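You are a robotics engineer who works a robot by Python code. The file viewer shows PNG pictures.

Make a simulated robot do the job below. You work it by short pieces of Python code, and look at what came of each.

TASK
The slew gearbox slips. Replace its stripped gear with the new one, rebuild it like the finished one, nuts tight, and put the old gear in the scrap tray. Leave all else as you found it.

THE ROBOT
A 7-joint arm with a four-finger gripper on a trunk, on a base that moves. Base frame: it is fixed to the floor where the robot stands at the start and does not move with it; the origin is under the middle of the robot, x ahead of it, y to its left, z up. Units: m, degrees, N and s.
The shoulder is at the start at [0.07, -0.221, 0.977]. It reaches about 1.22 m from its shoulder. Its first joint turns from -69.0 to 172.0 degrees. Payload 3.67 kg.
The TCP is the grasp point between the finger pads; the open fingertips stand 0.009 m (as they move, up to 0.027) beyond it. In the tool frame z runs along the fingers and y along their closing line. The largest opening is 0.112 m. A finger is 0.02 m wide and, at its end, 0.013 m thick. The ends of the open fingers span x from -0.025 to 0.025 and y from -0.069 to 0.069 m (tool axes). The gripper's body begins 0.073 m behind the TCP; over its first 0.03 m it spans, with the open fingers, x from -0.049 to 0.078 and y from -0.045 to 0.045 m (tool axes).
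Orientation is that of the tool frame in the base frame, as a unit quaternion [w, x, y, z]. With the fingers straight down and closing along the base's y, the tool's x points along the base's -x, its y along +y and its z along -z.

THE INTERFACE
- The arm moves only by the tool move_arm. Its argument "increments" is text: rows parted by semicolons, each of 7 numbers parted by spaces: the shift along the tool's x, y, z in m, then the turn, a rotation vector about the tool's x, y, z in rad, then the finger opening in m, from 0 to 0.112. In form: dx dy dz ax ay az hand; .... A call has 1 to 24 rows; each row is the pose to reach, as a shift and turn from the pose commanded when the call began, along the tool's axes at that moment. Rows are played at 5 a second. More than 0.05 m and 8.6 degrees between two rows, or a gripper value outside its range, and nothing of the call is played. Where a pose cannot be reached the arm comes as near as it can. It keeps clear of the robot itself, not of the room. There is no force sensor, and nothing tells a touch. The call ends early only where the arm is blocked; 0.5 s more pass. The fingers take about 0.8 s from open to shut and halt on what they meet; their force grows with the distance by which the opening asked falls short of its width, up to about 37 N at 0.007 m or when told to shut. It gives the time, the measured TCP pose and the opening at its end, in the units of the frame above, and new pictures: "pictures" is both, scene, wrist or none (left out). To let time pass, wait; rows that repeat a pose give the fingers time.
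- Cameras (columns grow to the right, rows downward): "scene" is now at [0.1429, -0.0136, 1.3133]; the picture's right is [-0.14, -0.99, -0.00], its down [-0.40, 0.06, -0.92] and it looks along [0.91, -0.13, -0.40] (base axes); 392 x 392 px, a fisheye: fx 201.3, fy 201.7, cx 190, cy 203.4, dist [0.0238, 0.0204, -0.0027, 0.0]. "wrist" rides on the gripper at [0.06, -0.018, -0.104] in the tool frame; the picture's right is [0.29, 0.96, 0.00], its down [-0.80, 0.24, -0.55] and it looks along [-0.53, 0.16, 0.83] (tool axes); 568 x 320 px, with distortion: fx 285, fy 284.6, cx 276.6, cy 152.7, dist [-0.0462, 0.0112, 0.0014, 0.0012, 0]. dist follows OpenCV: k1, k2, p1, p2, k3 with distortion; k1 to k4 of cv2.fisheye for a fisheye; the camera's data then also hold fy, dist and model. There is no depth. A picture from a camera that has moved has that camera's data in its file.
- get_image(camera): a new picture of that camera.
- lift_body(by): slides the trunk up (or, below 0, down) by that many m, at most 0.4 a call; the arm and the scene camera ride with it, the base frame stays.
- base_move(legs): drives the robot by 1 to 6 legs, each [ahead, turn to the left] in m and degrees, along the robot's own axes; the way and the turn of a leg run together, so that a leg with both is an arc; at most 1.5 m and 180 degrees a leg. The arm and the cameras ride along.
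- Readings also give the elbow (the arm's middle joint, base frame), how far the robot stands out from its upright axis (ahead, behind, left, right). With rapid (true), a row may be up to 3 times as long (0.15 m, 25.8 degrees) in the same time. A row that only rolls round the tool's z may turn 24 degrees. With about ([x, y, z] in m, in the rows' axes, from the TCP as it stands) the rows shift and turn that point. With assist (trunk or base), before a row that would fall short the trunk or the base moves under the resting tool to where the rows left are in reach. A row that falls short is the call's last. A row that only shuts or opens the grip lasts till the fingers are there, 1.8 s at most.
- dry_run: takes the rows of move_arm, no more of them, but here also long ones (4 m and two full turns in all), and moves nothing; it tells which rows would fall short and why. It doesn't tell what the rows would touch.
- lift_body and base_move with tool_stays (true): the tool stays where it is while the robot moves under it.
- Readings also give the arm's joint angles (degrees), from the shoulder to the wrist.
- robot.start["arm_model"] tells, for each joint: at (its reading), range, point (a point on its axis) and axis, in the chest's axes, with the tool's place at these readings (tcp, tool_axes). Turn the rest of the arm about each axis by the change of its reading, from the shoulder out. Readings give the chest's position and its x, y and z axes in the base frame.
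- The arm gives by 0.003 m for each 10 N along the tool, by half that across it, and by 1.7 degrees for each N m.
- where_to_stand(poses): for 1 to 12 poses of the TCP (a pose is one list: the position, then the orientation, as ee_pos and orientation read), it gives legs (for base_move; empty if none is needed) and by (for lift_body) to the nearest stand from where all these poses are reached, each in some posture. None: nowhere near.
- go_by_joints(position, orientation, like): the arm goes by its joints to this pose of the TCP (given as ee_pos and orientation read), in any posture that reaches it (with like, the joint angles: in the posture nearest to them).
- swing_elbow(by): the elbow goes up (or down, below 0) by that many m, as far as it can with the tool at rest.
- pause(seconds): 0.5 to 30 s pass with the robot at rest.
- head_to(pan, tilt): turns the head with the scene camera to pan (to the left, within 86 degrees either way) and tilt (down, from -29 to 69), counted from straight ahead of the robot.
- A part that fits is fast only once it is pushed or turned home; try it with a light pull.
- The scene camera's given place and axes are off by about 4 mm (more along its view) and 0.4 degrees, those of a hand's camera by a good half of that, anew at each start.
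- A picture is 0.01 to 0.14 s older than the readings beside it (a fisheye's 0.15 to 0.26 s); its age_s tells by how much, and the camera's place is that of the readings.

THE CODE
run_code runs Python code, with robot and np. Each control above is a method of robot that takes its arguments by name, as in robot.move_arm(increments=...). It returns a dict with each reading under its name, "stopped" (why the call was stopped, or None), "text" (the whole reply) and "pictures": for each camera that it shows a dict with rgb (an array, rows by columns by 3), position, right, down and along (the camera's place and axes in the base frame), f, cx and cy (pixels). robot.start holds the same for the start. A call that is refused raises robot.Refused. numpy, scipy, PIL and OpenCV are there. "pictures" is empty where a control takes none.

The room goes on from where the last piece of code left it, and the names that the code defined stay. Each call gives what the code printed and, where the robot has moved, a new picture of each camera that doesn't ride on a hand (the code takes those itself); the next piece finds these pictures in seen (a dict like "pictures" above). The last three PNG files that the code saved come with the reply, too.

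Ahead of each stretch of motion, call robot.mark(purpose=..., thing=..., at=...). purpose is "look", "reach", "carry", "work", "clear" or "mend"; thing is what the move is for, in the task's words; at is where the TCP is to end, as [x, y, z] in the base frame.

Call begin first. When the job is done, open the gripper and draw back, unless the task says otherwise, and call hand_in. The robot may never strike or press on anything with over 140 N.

Request:
begin()

```text
The code runs in /workdir/runs/start0.
clock: 0.0
ee_pos: [0.4376, 0.2567, 1.0105]
orientation: [-0.001, 0.0, 1.0, -0.001]
width: 0.1121
joint angles: [123.1, 3.7, 91.4, 106.9, 122.7, 84.0, -78.2]
elbow: [0.5057, -0.2192, 1.2604]
trunk travel left (down, up): [-0.425, 0.415]
robot x, y, heading: [0.0009, -0.0013, -0.0]
stands out: [0.596, 0.28, 0.335, 0.302]
chest position: [-0.0003, -0.0002, 0.9775]
chest axes: [[1.0, 0.0, -0.0002], [0.0, 1.0, 0.0001], [0.0002, -0.0001, 1.0]]
head pan, tilt: [-8.2, 23.6]
at 0 s; pictures: scene
```

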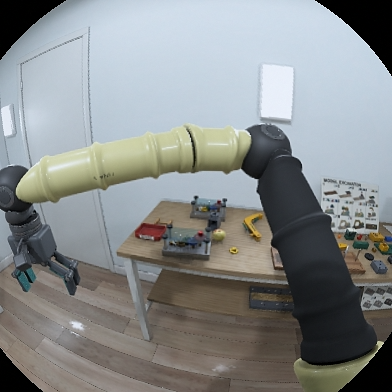

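```python
import numpy as np, cv2
from PIL import Image
s=robot.start
print({k:v for k,v in s.items() if k not in('pictures',)})
for k,p in s['pictures'].items():
    print(k,{a:b for a,b in p.items() if a!='rgb'})
r=robot.get_image(camera='scene')
p=r['pictures']['scene']
im=p['rgb']
Image.fromarray(im[170:310,110:310]).resize((1200,840),Image.BICUBIC).save('a.png')
r=robot.get_image(camera='wrist')
w=r['pictures']['wrist']
print({a:b for a,b in w.items() if a!='rgb'})
Image.fromarray(w['rgb']).resize((1136,640),Image.BICUBIC).save('b.png')
```

```text
{'stopped': None, 'text': 'clock: 0.0\nee_pos: [0.4376, 0.2567, 1.0105]\norientation: [-0.001, 0.0, 1.0, -0.001]\nwidth: 0.1121\njoint angles: [123.1, 3.7, 91.4, 106.9, 122.7, 84.0, -78.2]\nelbow: [0.5057, -0.2192, 1.2604]\ntrunk travel left (down, up): [-0.425, 0.415]\nrobot x, y, heading: [0.0009, -0.0013, -0.0]\nstands out: [0.596, 0.28, 0.335, 0.302]\nchest position: [-0.0003, -0.0002, 0.9775]\nchest axes: [[1.0, 0.0, -0.0002], [0.0, 1.0, 0.0001], [0.0002, -0.0001, 1.0]]\nhead pan, tilt: [-8.2, 23.6]', 'clock': 0.0, 'ee_pos': [0.4376, 0.2567, 1.0105], 'orientation': [-0.001, 0.0, 1.0, -0.001], 'width': 0.1121, 'joint angles': [123.1, 3.7, 91.4, 106.9, 122.7, 84.0, -78.2], 'elbow': [0.5057, -0.2192, 1.2604], 'trunk travel left (down, up)': [-0.425, 0.415], 'robot x, y, heading': [0.0009, -0.0013, -0.0], 'stands out': [0.596, 0.28, 0.335, 0.302], 'chest position': [-0.0003, -0.0002, 0.9775], 'chest axes': [[1.0, 0.0, -0.0002], [0.0, 1.0, 0.0001], [0.0002, -0.0001, 1.0]], 'head pan, tilt': [-8.2, 23.6], 'arm_model': {'at': [123.1, 3.68, 91.41, 106.88, 122.73, 83.97, -78.16], 'range': [[-66.0, 170.0], [-23.0, 147.0], [-147.0, 147.0], [2.0, 144.0], [-164.0, 164.0], [-115.0, 115.0], [-172.0, 172.0]], 'point': [[0.0698, -0.1361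, 0.0001], [0.0698, -0.2214, 0.0001], [0.2002, -0.2314, 0.0852], [0.506, -0.2183, 0.2856], [0.5043, -0.0604, 0.2891], [0.4377, 0.2573, 0.2548], [0.4377, 0.2573, 0.1998]], 'axis': [[0.0, -1.0, 0.0001], [0.5463, -0.0001, -0.8376], [0.8359, -0.0642, 0.5452], [-0.5474, -0.0244, 0.8365], [-0.2041, 0.9733, -0.1051], [-0.9787, -0.2052, -0.0002], [0.0002, 0.0, -1.0]], 'slides': [False, False, False, False, False, False, False], 'tcp': [0.4377, 0.2573, 0.0333], 'tool_axes': [[-1.0, -0.0001, -0.0002], [-0.0001, 1.0, 0.0], [0.0002, 0.0, -1.0]]}}
scene {'position': array([ 0.1429, -0.0136,  1.3133]), 'right': array([-1.432e-01, -9.897e-01, -1.000e-04]), 'down': array([-0.396 ,  0.0574, -0.9164]), 'along': array([ 0.907 , -0.1312, -0.4002]), 'f': 201.3, 'cx': 190.0, 'cy': 203.4, 'fy': 201.7, 'dist': array([ 0.0238,  0.0204, -0.0027,  0.    ]), 'model': 'fisheye', 'age_s': 0.17}
wrist {'position': array([0.3785, 0.2378, 1.1122]), 'right': array([-2.897e-01,  9.571e-01,  4.000e-04]), 'down': array([0.7973, 0.2411, 0.5534]), 'along': array([ 0.5296,  0.1607, -0.8329]), 'f': 285.0, 'cx': 276.6, 'cy': 152.7, 'fy': 284.6, 'dist': array([-0.0462,  0.0112,  0.0014,  0.0012,  0.    ]), 'model': 'radial', 'age_s': 0.028}
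{'position': array([0.3785, 0.2378, 1.1122]), 'right': array([-2.897e-01,  9.571e-01,  4.000e-04]), 'down': array([0.7973, 0.2411, 0.5534]), 'along': array([ 0.5296,  0.1607, -0.8329]), 'f': 285.0, 'cx': 276.6, 'cy': 152.7, 'fy': 284.6, 'dist': array([-0.0462,  0.0112,  0.0014,  0.0012,  0.    ]), 'model': 'radial', 'age_s': 0.028}
at 0 s; pictures: a.png, b.png
```

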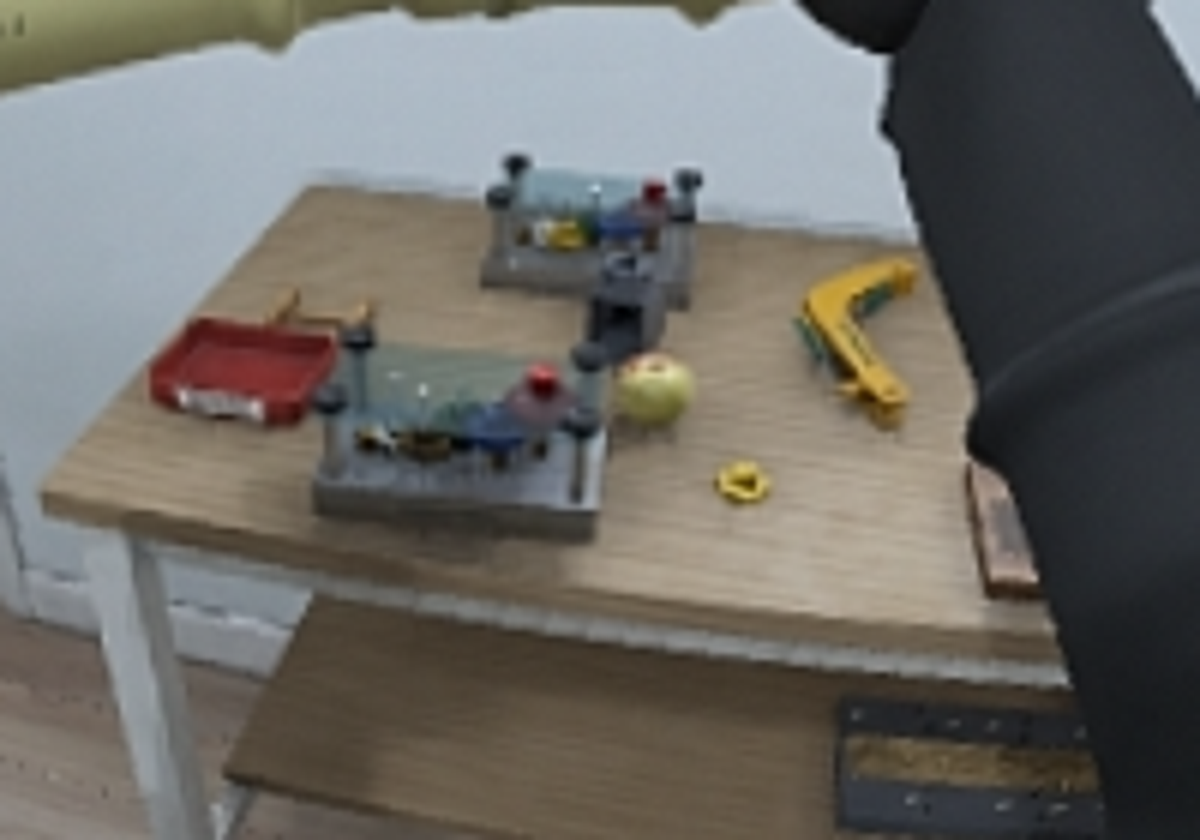

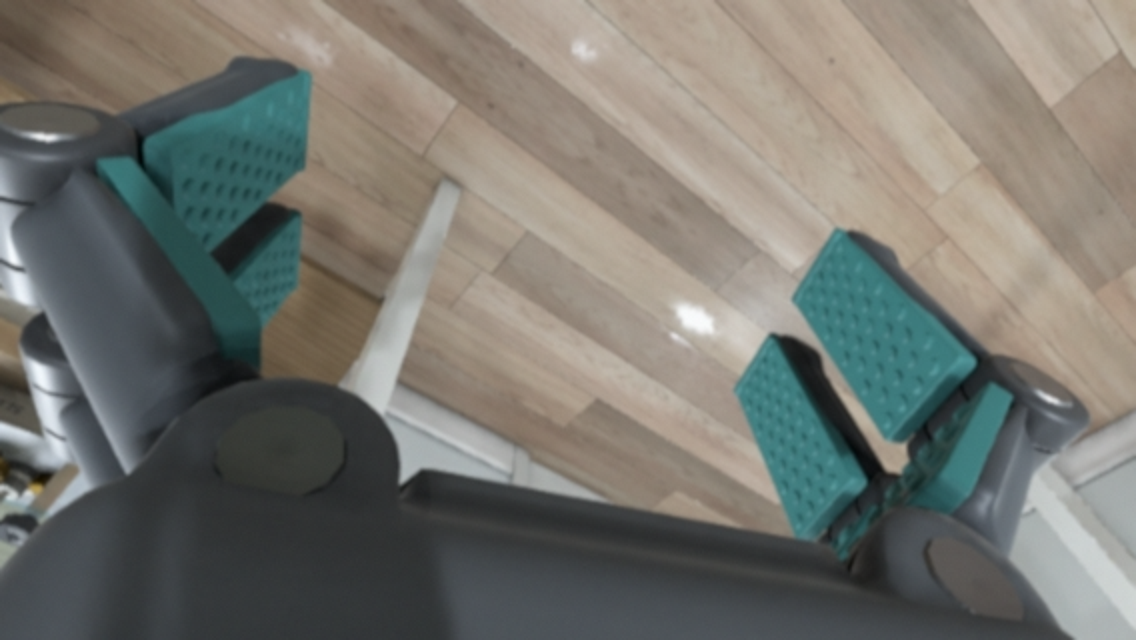

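```python
from scipy.spatial.transform import Rotation as Rot
def ray(p,u,v):
    K=np.array([[p['f'],0,p['cx']],[0,p.get('fy',p['f']),p['cy']],[0,0,1.]])
    pt=np.array([[[u,v]]],float)
    if p['model']=='fisheye':
        n=cv2.fisheye.undistortPoints(pt,K,np.array(p['dist'],float))[0,0]
    else:
        n=cv2.undistortPointsIter(pt,K,np.array(p['dist'],float),None,None,(3,50,1e-9))[0,0]
    d=n[0]*p['right']+n[1]*p['down']+p['along']
    return d/np.linalg.norm(d)
def hit(p,u,v,z):
    d=ray(p,u,v); o=p['position']
    return o+d*(z-o[2])/d[2]
def proj(p,X):
    X=np.atleast_2d(np.array(X,float))-p['position']
    c=np.stack([X@p['right'],X@p['down'],X@p['along']],1)
    K=np.array([[p['f'],0,p['cx']],[0,p.get('fy',p['f']),p['cy']],[0,0,1.]])
    if p['model']=='fisheye':
        uv=cv2.fisheye.projectPoints(c.reshape(-1,1,3),np.zeros(3),np.zeros(3),K,np.array(p['dist'],float))[0]
    else:
        uv=cv2.projectPoints(c.reshape(-1,1,3),np.zeros(3),np.zeros(3),K,np.array(p['dist'],float))[0]
    return uv.reshape(-1,2)
def tri(obs):
    A=np.zeros((3,3));b=np.zeros(3)
    for p,u,v in obs:
        d=ray(p,u,v);M=np.eye(3)-np.outer(d,d);A+=M;b+=M@p['position']
    X=np.linalg.solve(A,b)
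    return X,[np.round(proj(p,X)[0]-[u,v],1) for p,u,v in obs]
def crop(p,u0,v0,u1,v1,s,name,grid=10):
    im=p['rgb'] if isinstance(p,dict) else p
    a=np.array(Image.fromarray(im[v0:v1,u0:u1]).resize(((u1-u0)*s,(v1-v0)*s),Image.BICUBIC))
    if grid:
        for u in range((u0//grid+1)*grid,u1,grid):
            x=int((u-u0+.5)*s); cv2.line(a,(x,0),(x,8),(255,255,0),1); cv2.putText(a,str(u),(x-12,20),0,.38,(255,0,255),1)
        for v in range((v0//grid+1)*grid,v1,grid):
            y=int((v-v0+.5)*s); cv2.line(a,(0,y),(8,y),(255,255,0),1); cv2.putText(a,str(v),(10,y+4),0,.38,(255,0,255),1)
    Image.fromarray(a).save(name); return a
S0=p
np.set_printoptions(precision=4,suppress=True,linewidth=160)
Image.fromarray(S0['rgb']).resize((1176,1176),Image.BICUBIC).save('a.png')
crop(S0,105,235,185,350,9,'b.png')
foot=hit(S0,148,339,0);print(foot)
d=ray(S0,127,259);t=np.linalg.norm(foot[:2]-S0['position'][:2])/np.linalg.norm(d[:2]);print(S0['position']+t*d)
for z in(.7,.75,.8):
    print(z,[hit(S0,*uv,z)[:2] for uv in[(117,251),(161.5,200.5),(285,275),(262,210),(233,250),(163,255),(208,259)]])
```

```text
[0.875  0.1704 0.    ]
[0.8746 0.172  0.7315]
0.7 [array([0.9834, 0.2436]), array([1.622 , 0.0006]), array([ 0.6833, -0.5202]), array([ 1.3371, -0.7214]), array([ 0.9172, -0.3463]), array([0.9303, 0.0057]), array([ 0.8699, -0.205 ])]
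0.75 [array([0.9149, 0.2226]), array([ 1.5014, -0.0005]), array([ 0.6393, -0.4789]), array([ 1.2398, -0.6637]), array([ 0.8541, -0.3192]), array([0.8661, 0.0041]), array([ 0.8106, -0.1894])]
0.8 [array([0.8463, 0.2017]), array([ 1.3808, -0.0017]), array([ 0.5952, -0.4376]), array([ 1.1424, -0.606 ]), array([ 0.791 , -0.2921]), array([0.8019, 0.0025]), array([ 0.7513, -0.1738])]
at 0 s; pictures: a.png, b.png
```

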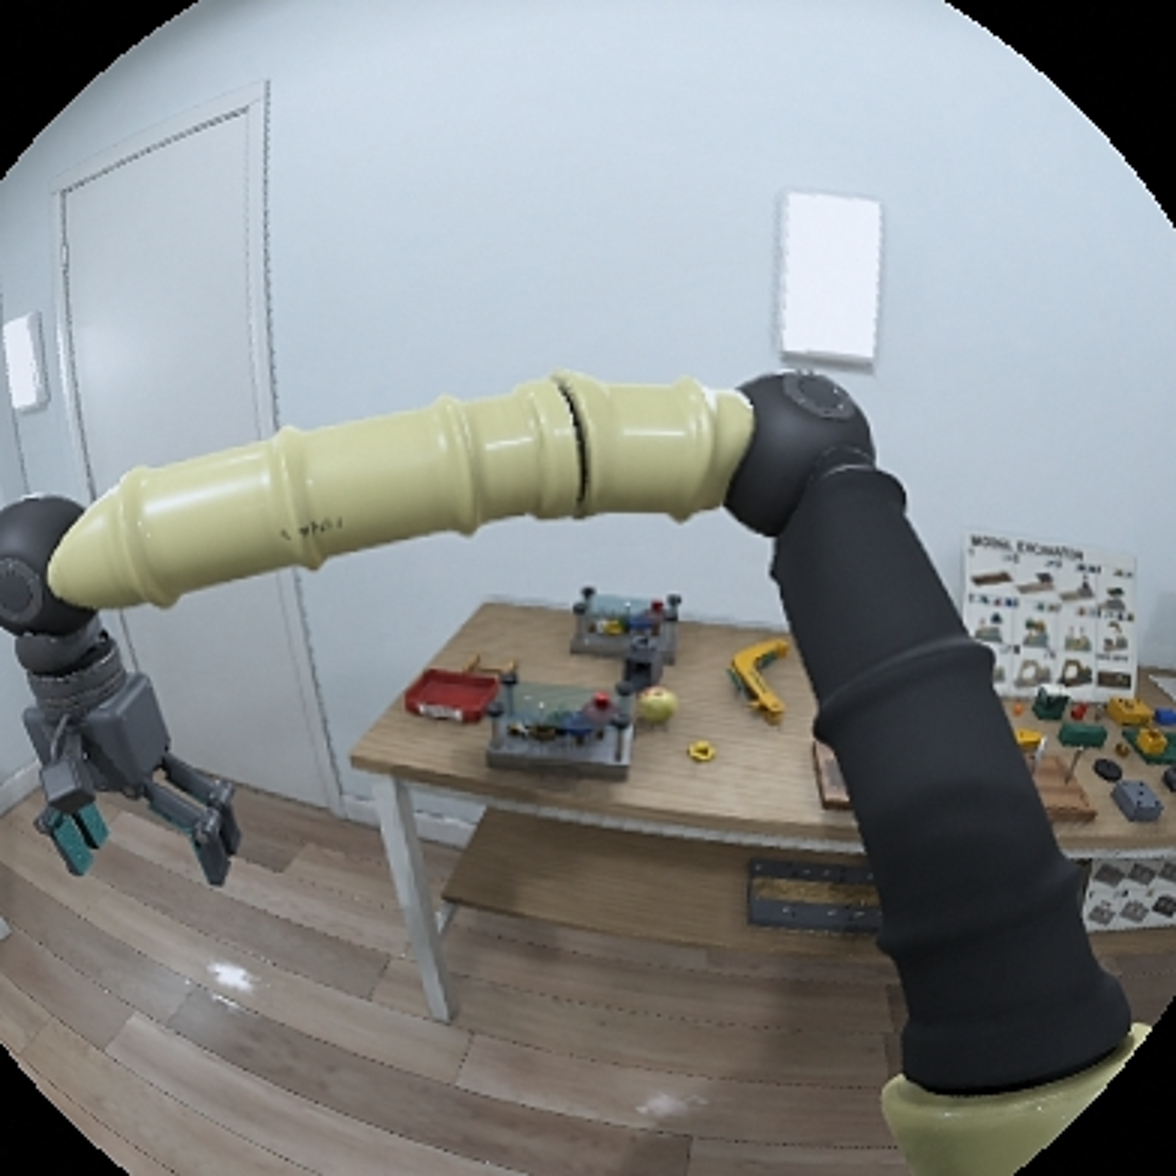

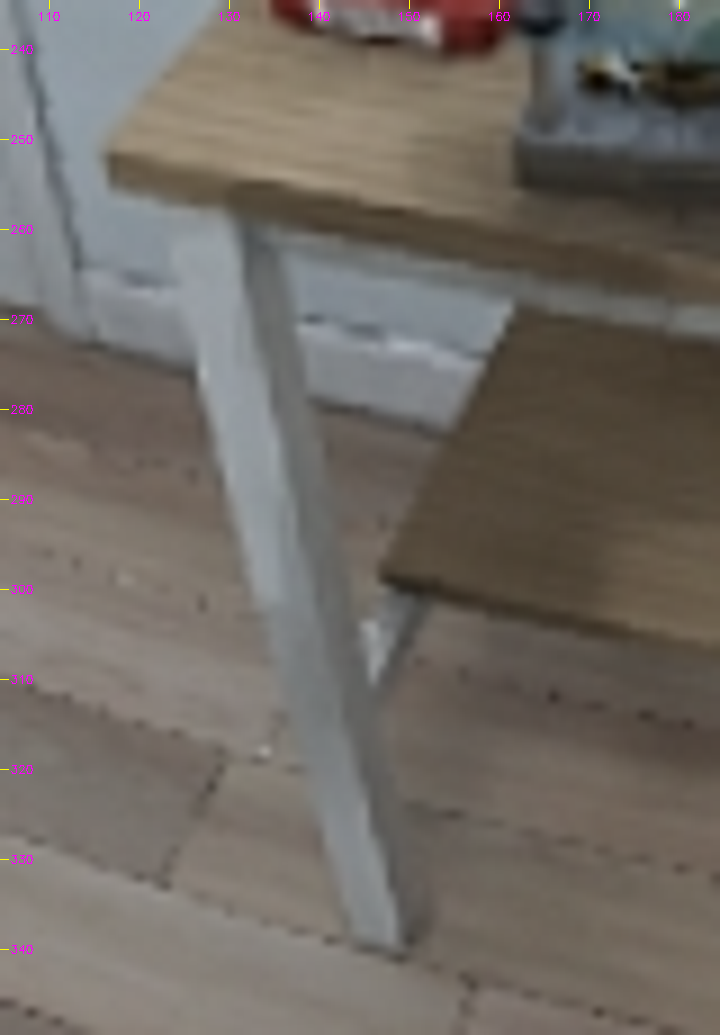

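```python
robot.mark(purpose='reach',thing='slew gearbox',at=[0.80,0.02,1.01])
r=robot.base_move(legs=[[0.31,-21.5]])
print(r['text'])
S1=r['pictures']['scene']
r=robot.head_to(pan=5,tilt=42)
print(r['text'])
S2=r['pictures']['scene']
Image.fromarray(S2['rgb']).resize((1176,1176),Image.BICUBIC).save('a.png')
W1=robot.get_image(camera='wrist')['pictures']['wrist']
Image.fromarray(W1['rgb']).resize((1136,640),Image.BICUBIC).save('b.png')
```

```text
clock: 2.5
ee_pos: [0.8033, 0.0188, 1.0104]
orientation: [0.0, 0.188, 0.982, 0.0]
width: 0.1121
joint angles: [123.1, 3.7, 91.4, 106.8, 122.7, 84.0, -78.2]
elbow: [0.6886, -0.449, 1.2594]
trunk travel left (down, up): [-0.425, 0.415]
robot x, y, heading: [0.3028, -0.0583, -22.0]
stands out: [0.596, 0.28, 0.336, 0.301]
chest position: [0.2995, -0.0581, 0.9776]
chest axes: [[0.9288, -0.3706, 0.0001], [0.3706, 0.9288, 0.0], [-0.0001, 0.0001, 1.0]]
head pan, tilt: [-8.2, 23.6]
clock: 3.7
ee_pos: [0.8031, 0.0186, 1.0103]
orientation: [0.001, 0.189, 0.982, 0.0]
width: 0.1121
joint angles: [123.1, 3.7, 91.4, 106.8, 122.7, 84.0, -78.2]
elbow: [0.6882, -0.4483, 1.2613]
trunk travel left (down, up): [-0.425, 0.415]
robot x, y, heading: [0.3024, -0.0582, -22.0]
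stands out: [0.596, 0.28, 0.336, 0.301]
chest position: [0.2992, -0.0581, 0.9776]
chest axes: [[0.9287, -0.3709, -0.0002], [0.3709, 0.9287, 0.0001], [0.0001, -0.0002, 1.0]]
head pan, tilt: [4.9, 42.0]
at 4 s; pictures: scene, a.png, b.png
```

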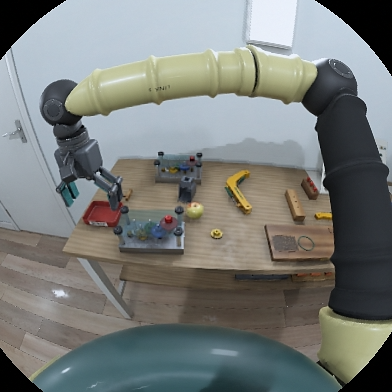

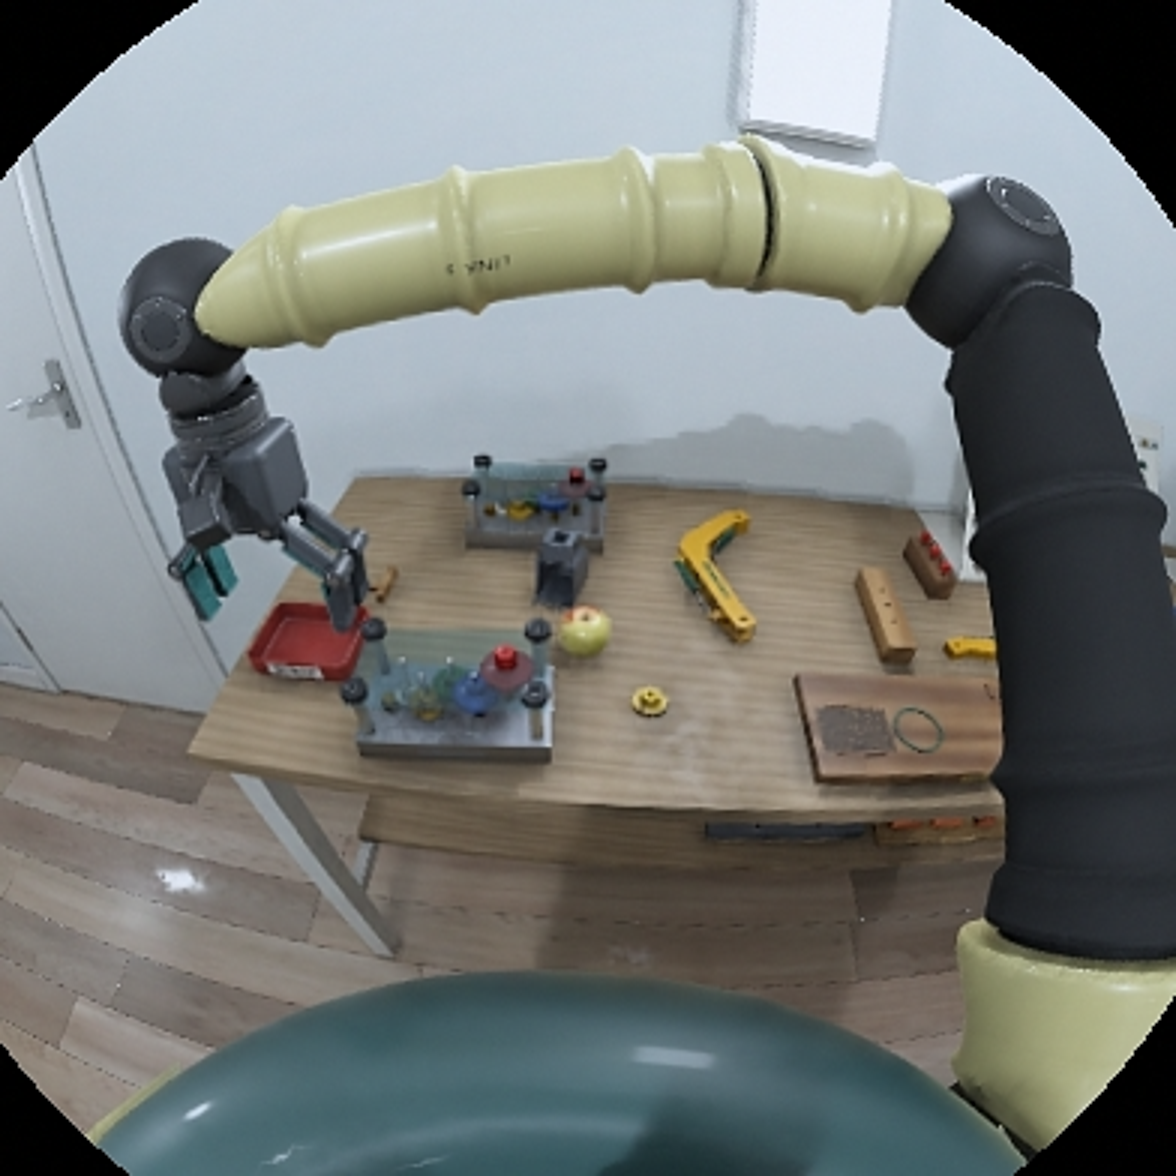

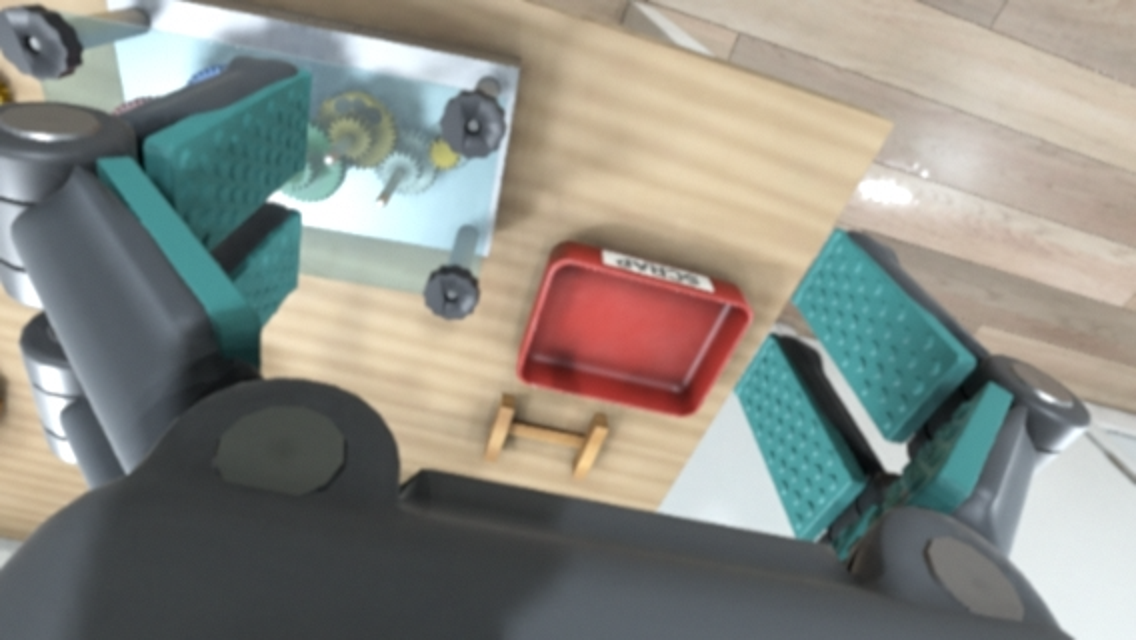

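```python
crop(S2,105,185,235,265,9,'a.png')
crop(W1,0,0,280,180,5,'b.png',20)
crop(S2,140,140,220,210,12,'c.png')
```

```text
at 4 s; pictures: a.png, b.png, c.png
```

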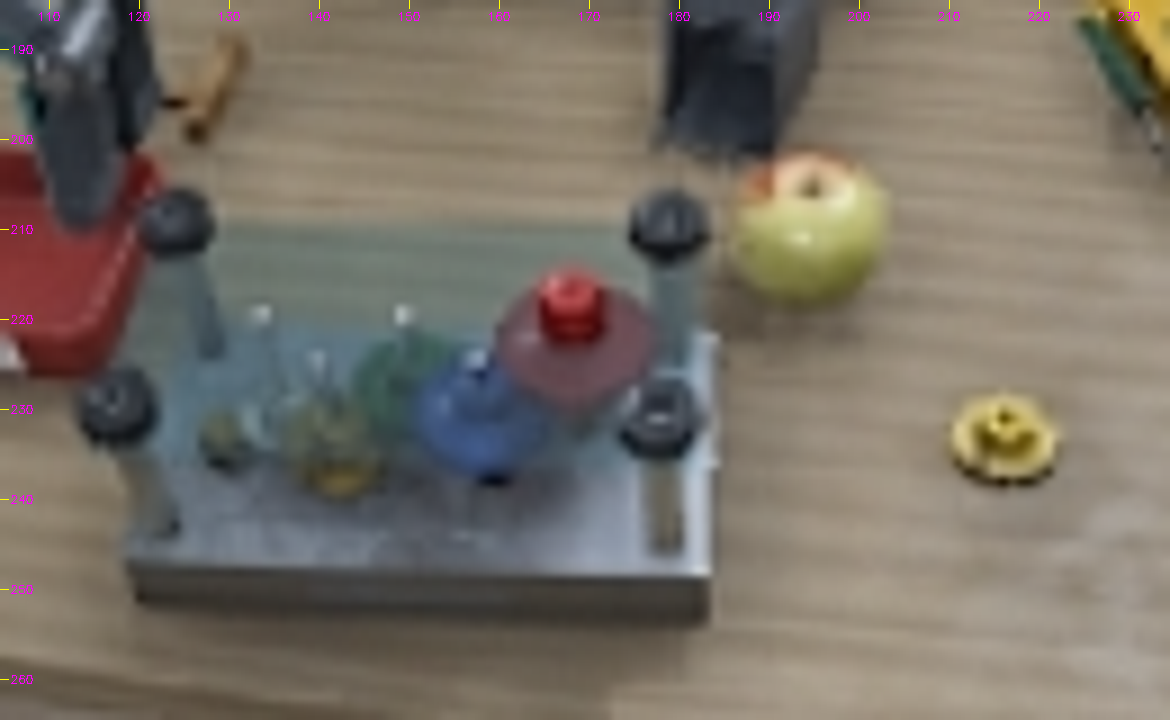

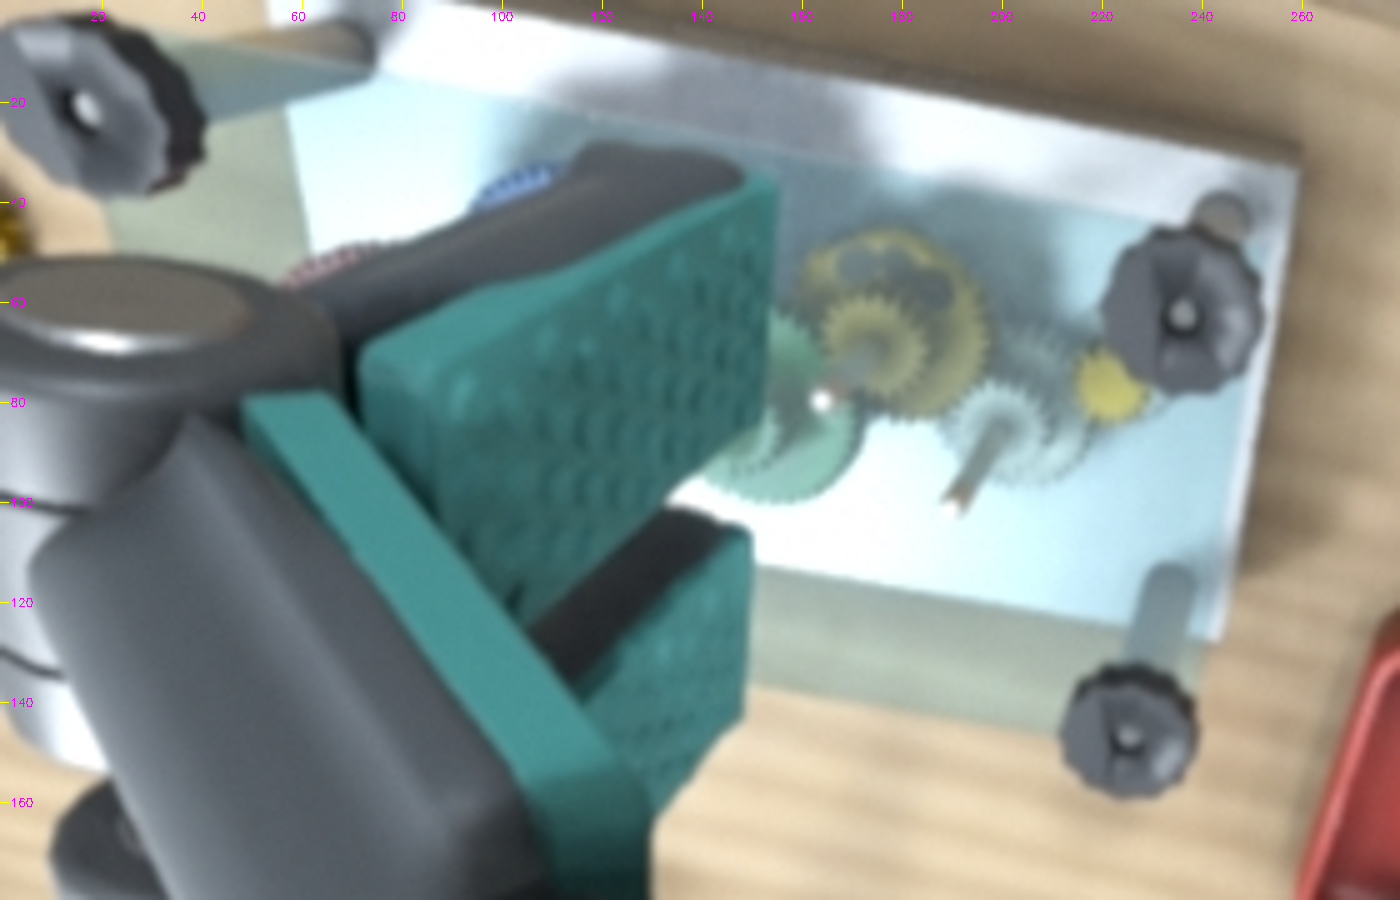

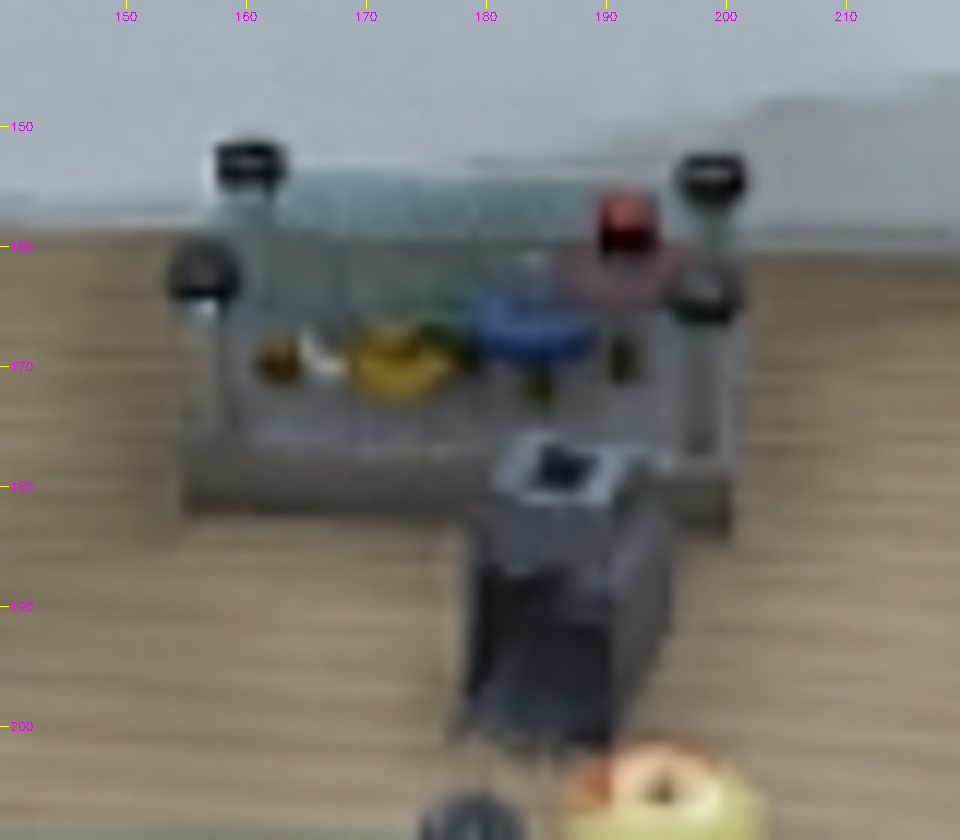

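```python
pts={'nutFL':[(S2,117.5,228.7),(W1,236,62.3)],
'nutBL':[(S2,124,208.3),(W1,225.3,146.7)],
'nutFR':[(S2,177.7,230),(W1,17,21)],
'baseFL':[(S2,118.5,247.3),(W1,259,33.5)],
'shW':[(S2,133.5,219.5),(W1,189.5,101)],
'shY':[(S2,139.8,224.3),(W1,164,79.5)],
'tabcorner':[(S2,63,249.5),(W1,446.5,61.5),(S0,117,251)],
}
for k,o in pts.items(): print(k,*tri(o))
```

```text
nutFL [ 0.7992 -0.0134  0.8972] [array([-0.3,  0.3]), array([-1. ,  0.8])]
nutBL [ 0.8742 -0.0356  0.8967] [array([-0.2,  0.3]), array([-0.7,  0.9])]
nutFR [ 0.7531 -0.1665  0.8966] [array([-0. ,  0.1]), array([-0.2,  0.2])]
baseFL [0.7922 0.0019 0.8293] [array([-0.1,  0.1]), array([-0.4,  0.3])]
shW [ 0.8299 -0.059   0.8889] [array([-0. ,  0.1]), array([-0.2,  0.2])]
shY [ 0.809  -0.0748  0.8879] [array([ 0.1, -0.2]), array([ 0.5, -0.6])]
tabcorner [0.8432 0.1994 0.8039] [array([-0.7,  0.8]), array([-1.7,  1.3]), array([ 0.2, -0.3])]
at 4 s; pictures: none, as the robot has not moved
```

```python
import pickle
def Rz(psi):
    c,s=np.cos(np.radians(psi)),np.sin(np.radians(psi))
    return np.array([[-c,-s,0],[-s,c,0],[0,0,-1.]])
def Rq(q): return Rot.from_quat([q[1],q[2],q[3],q[0]]).as_matrix()
def yaw(R): return np.degrees(np.arctan2(-R[0,1],R[1,1]))
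GA=-16.8; GO=np.array([0.8137,-0.101])
def G(f,l,z=None):
    c,s=np.cos(np.radians(GA)),np.sin(np.radians(GA))
    xy=GO+f*np.array([c,s])+l*np.array([-s,c])
    return xy if z is None else np.array([xy[0],xy[1],z])
def toG(X):
    c,s=np.cos(np.radians(GA)),np.sin(np.radians(GA))
    d=np.array(X[:2])-GO
    o=[d@[c,s],d@[-s,c]]
    return np.array(o+([X[2]] if len(X)>2 else []))
def ortho(p,z,f0,f1,l0,l1,res,name=None,step=0.05):
    fs=np.arange(f1,f0,-res); ls=np.arange(l1,l0,-res)
    F,L=np.meshgrid(fs,ls,indexing='ij')
    c,s=np.cos(np.radians(GA)),np.sin(np.radians(GA))
    X=np.stack([GO[0]+F*c-L*s,GO[1]+F*s+L*c,np.full_like(F,z)],-1).reshape(-1,3)
    uv=proj(p,X).reshape(F.shape+(2,)).astype(np.float32)
    a=cv2.remap(p['rgb'],uv[...,0],uv[...,1],cv2.INTER_CUBIC)
    if step:
        for f in np.arange(np.ceil(f0/step),f1/step)*step:
            y=int(round((f1-f)/res)); cv2.line(a,(0,y),(10,y),(255,255,0),1); cv2.putText(a,'%.0f'%(f*1000),(12,y+4),0,.4,(255,0,255),1)
        for l in np.arange(np.ceil(l0/step),l1/step)*step:
            x=int(round((l1-l)/res)); cv2.line(a,(x,0),(x,10),(255,255,0),1); cv2.putText(a,'%.0f'%(l*1000),(x-12,22),0,.4,(255,0,255),1)
    if name: Image.fromarray(a).save(name)
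    return a
ortho(S2,0.805,-0.15,0.55,-0.5,0.35,0.0008,'a.png')
print(robot.move_arm.__doc__)
```

```text
None
at 4 s; pictures: a.png
```

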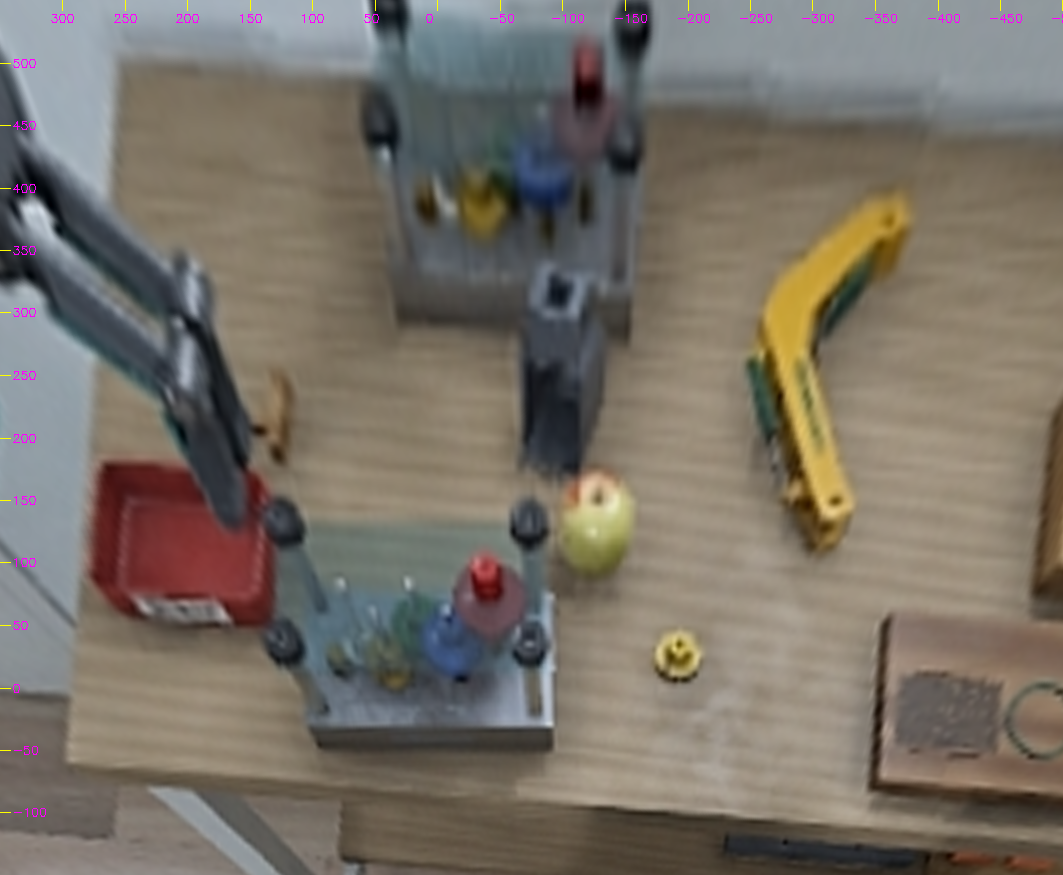

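```python
ST=dict(p=np.array(r['ee_pos']),R=Rq(r['orientation']),w=0.112,last=r)
ST['psi']=yaw(ST['R'])
PICS={}
def play(poses,pictures='wrist',name=None,verbose=True,**kw):
    """poses: list of (p,R,w) in base frame; played in calls of <=24 rows"""
    out=None
    for i in range(0,len(poses),24):
        ch=poses[i:i+24]; p0,R0=ST['p'],ST['R']; rows=[]
        for p,R,w in ch:
            d=R0.T@(p-p0); a=Rot.from_matrix(R0.T@R).as_rotvec()
            rows.append(' '.join('%.6f'%x for x in[*d,*a,w]))
        args=dict(increments='; '.join(rows),**kw)
        if i+24>=len(poses) and pictures: args['pictures']=pictures
        out=robot.move_arm(**args)
        ST['last']=out
        if out['stopped']:
            print('STOPPED',out['text']); ST['p']=np.array(out['ee_pos']); ST['R']=Rq(out['orientation']); ST['stopped']=True
            raise RuntimeError('stopped')
        ST['p'],ST['R'],ST['w']=ch[-1]
    if verbose:
        e=np.array(out['ee_pos'])-ST['p']; er=np.degrees(Rot.from_matrix(Rq(out['orientation'])@ST['R'].T).as_rotvec())
        print('t %.1f G'%out['clock'],np.round(toG(out['ee_pos'])*1000,1),'err mm',np.round(e*1000,1),'deg',np.round(er,2),'w',out['width'],'j',out['joint angles'])
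    if name and 'wrist' in out['pictures']:
        P=out['pictures']['wrist']; P['ee']=np.array(out['ee_pos']);P['R']=Rq(out['orientation']);P['w']=out['width'];P['cp']=ST['p'].copy();P['cR']=ST['R'].copy();PICS[name]=P
    return out
def seg(a,b,step=0.04,rot=8.3,n=None):
    (p0,s0,w0),(p1,s1,w1)=a,b
    d=np.linalg.norm(p1-p0)
    if d<1e-6 and abs(s1-s0)>0: rot=23.5
    if n is None: n=max(1,int(np.ceil(d/step-1e-6)),int(np.ceil(abs(s1-s0)/rot-1e-6)))
    return [(p0+(p1-p0)*t,s0+(s1-s0)*t,w0+(w1-w0)*t) for t in np.arange(1,n+1)/n]
def go(*wps,name=None,pictures='wrist',**kw):
    """waypoints: dict(p,psi,w,step,n)"""
    cur=(ST['p'],ST['psi'],ST['w']); L=[]
    for q in wps:
        nx=(np.array(q.get('p',cur[0]),float),q.get('psi',cur[1]),q.get('w',cur[2]))
        L+=seg(cur,nx,step=q.get('step',0.04),rot=q.get('rot',8.3),n=q.get('n')); cur=nx
    o=play([(p,Rz(s),w) for p,s,w in L],name=name,pictures=pictures if name else None,**kw)
    ST['psi']=cur[1]
    return o
def show(name,fn='a.png',s=2):
    P=PICS[name]; crop(P,0,0,568,320,s,fn,grid=20 if s>2 else 40)
robot.mark(purpose='reach',thing='front right nut',at=list(G(-0.039,-0.08,0.905)))
go(dict(p=G(-0.005,0.015,0.965),psi=-35),name='o1')
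show('o1'); crop(PICS['o1'],150,0,420,200,5,'b.png',20)
```

```text
t 4.7 G [ -3.1  16.3 965.9] err mm [2.2 0.7 0.9] deg [ 0.11 -0.03 -0.02] w 0.1121 j [121.5, 14.1, 85.3, 114.0, 119.5, 81.1, -70.4]
at 5 s; pictures: scene, a.png, b.png
```

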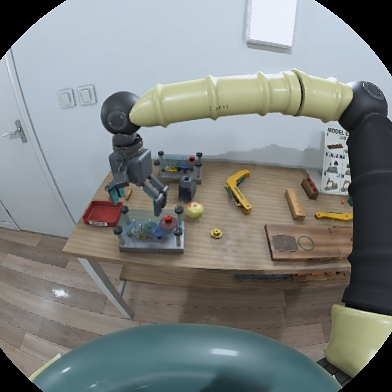

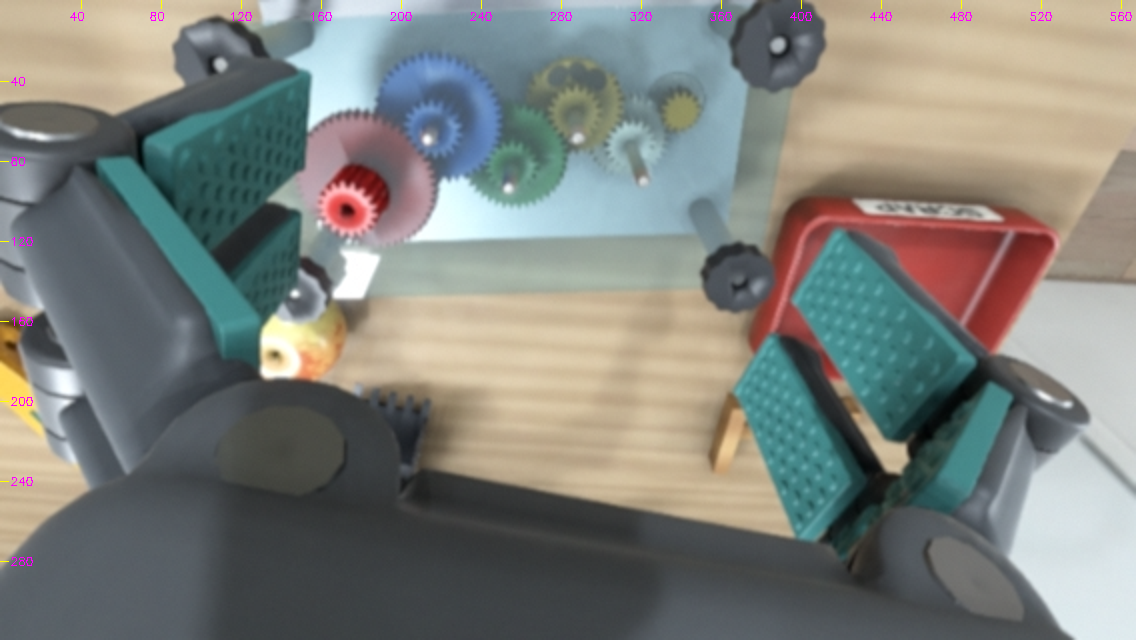

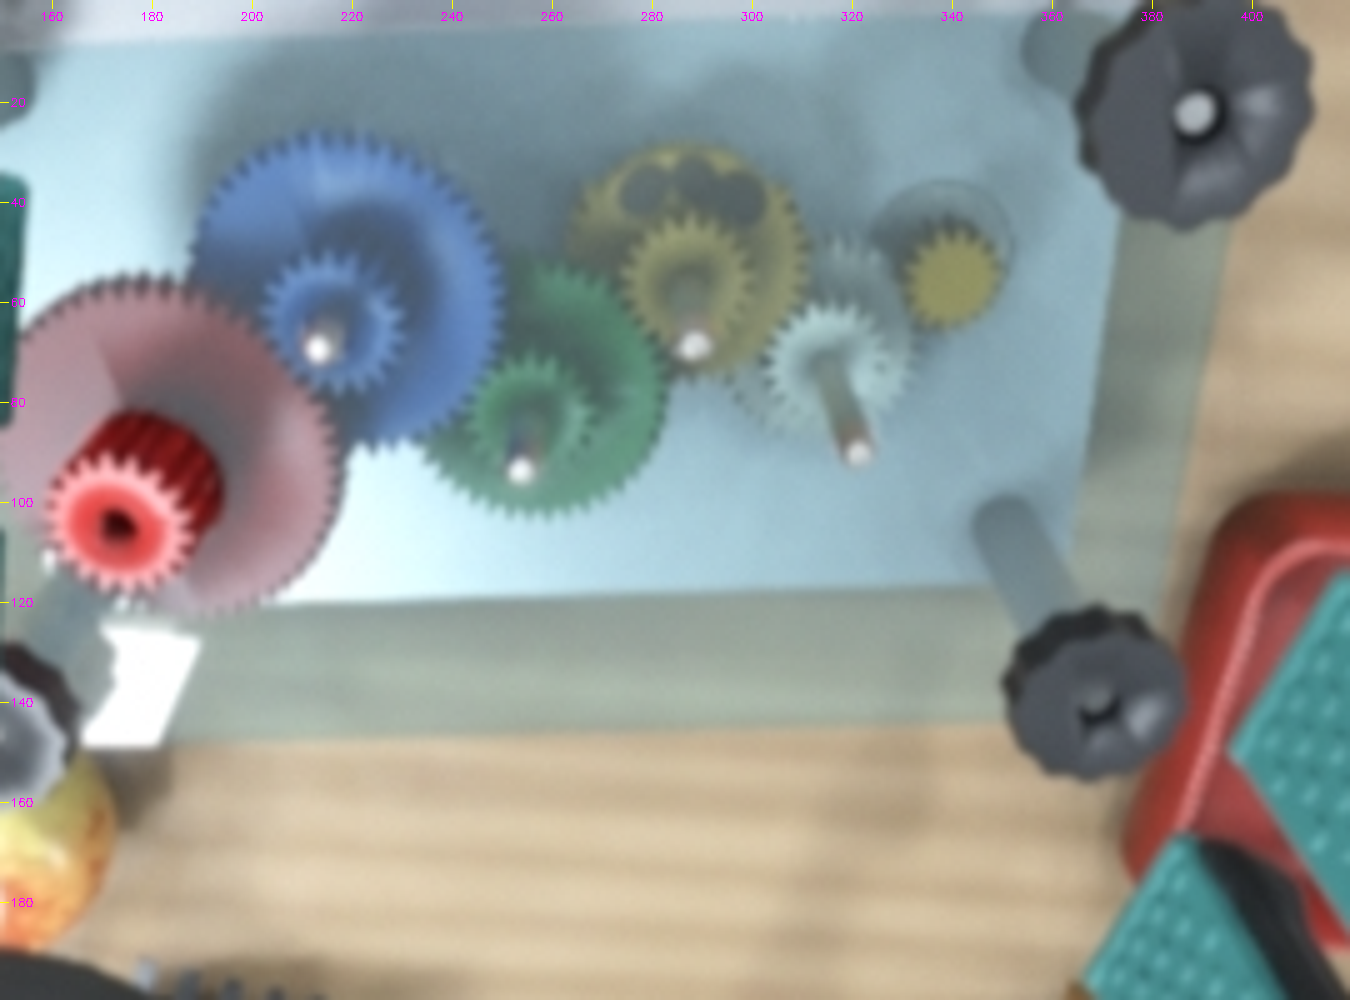

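```python
go(dict(p=G(-0.005,-0.015,0.96),psi=-125),name='o2')
go(dict(p=G(-0.02,-0.05,0.955),psi=-205),name='o3')
go(dict(p=G(-0.039,-0.08,0.945),psi=-255),name='o4')
show('o2','a.png');show('o3','b.png');show('o4','c.png')
```

```text
t 7.4 G [ -5.1 -14.3 958.7] err mm [ 0.1  0.7 -1.3] deg [ 0.26  0.   -0.38] w 0.1121 j [136.7, 14.2, 69.9, 116.9, 130.5, 67.5, 9.6]
t 9.8 G [-20.  -49.5 954.7] err mm [ 0.1  0.5 -0.3] deg [ 0.05  0.22 -0.29] w 0.1121 j [148.6, 12.8, 58.4, 121.2, 140.6, 58.3, 79.5]
t 11.6 G [-39.5 -79.7 945.2] err mm [-0.4  0.4  0.2] deg [ 0.    0.   -0.21] w 0.1121 j [150.1, 15.6, 57.0, 125.9, 139.3, 56.6, 130.0]
at 12 s; pictures: scene, a.png, b.png, c.png
```

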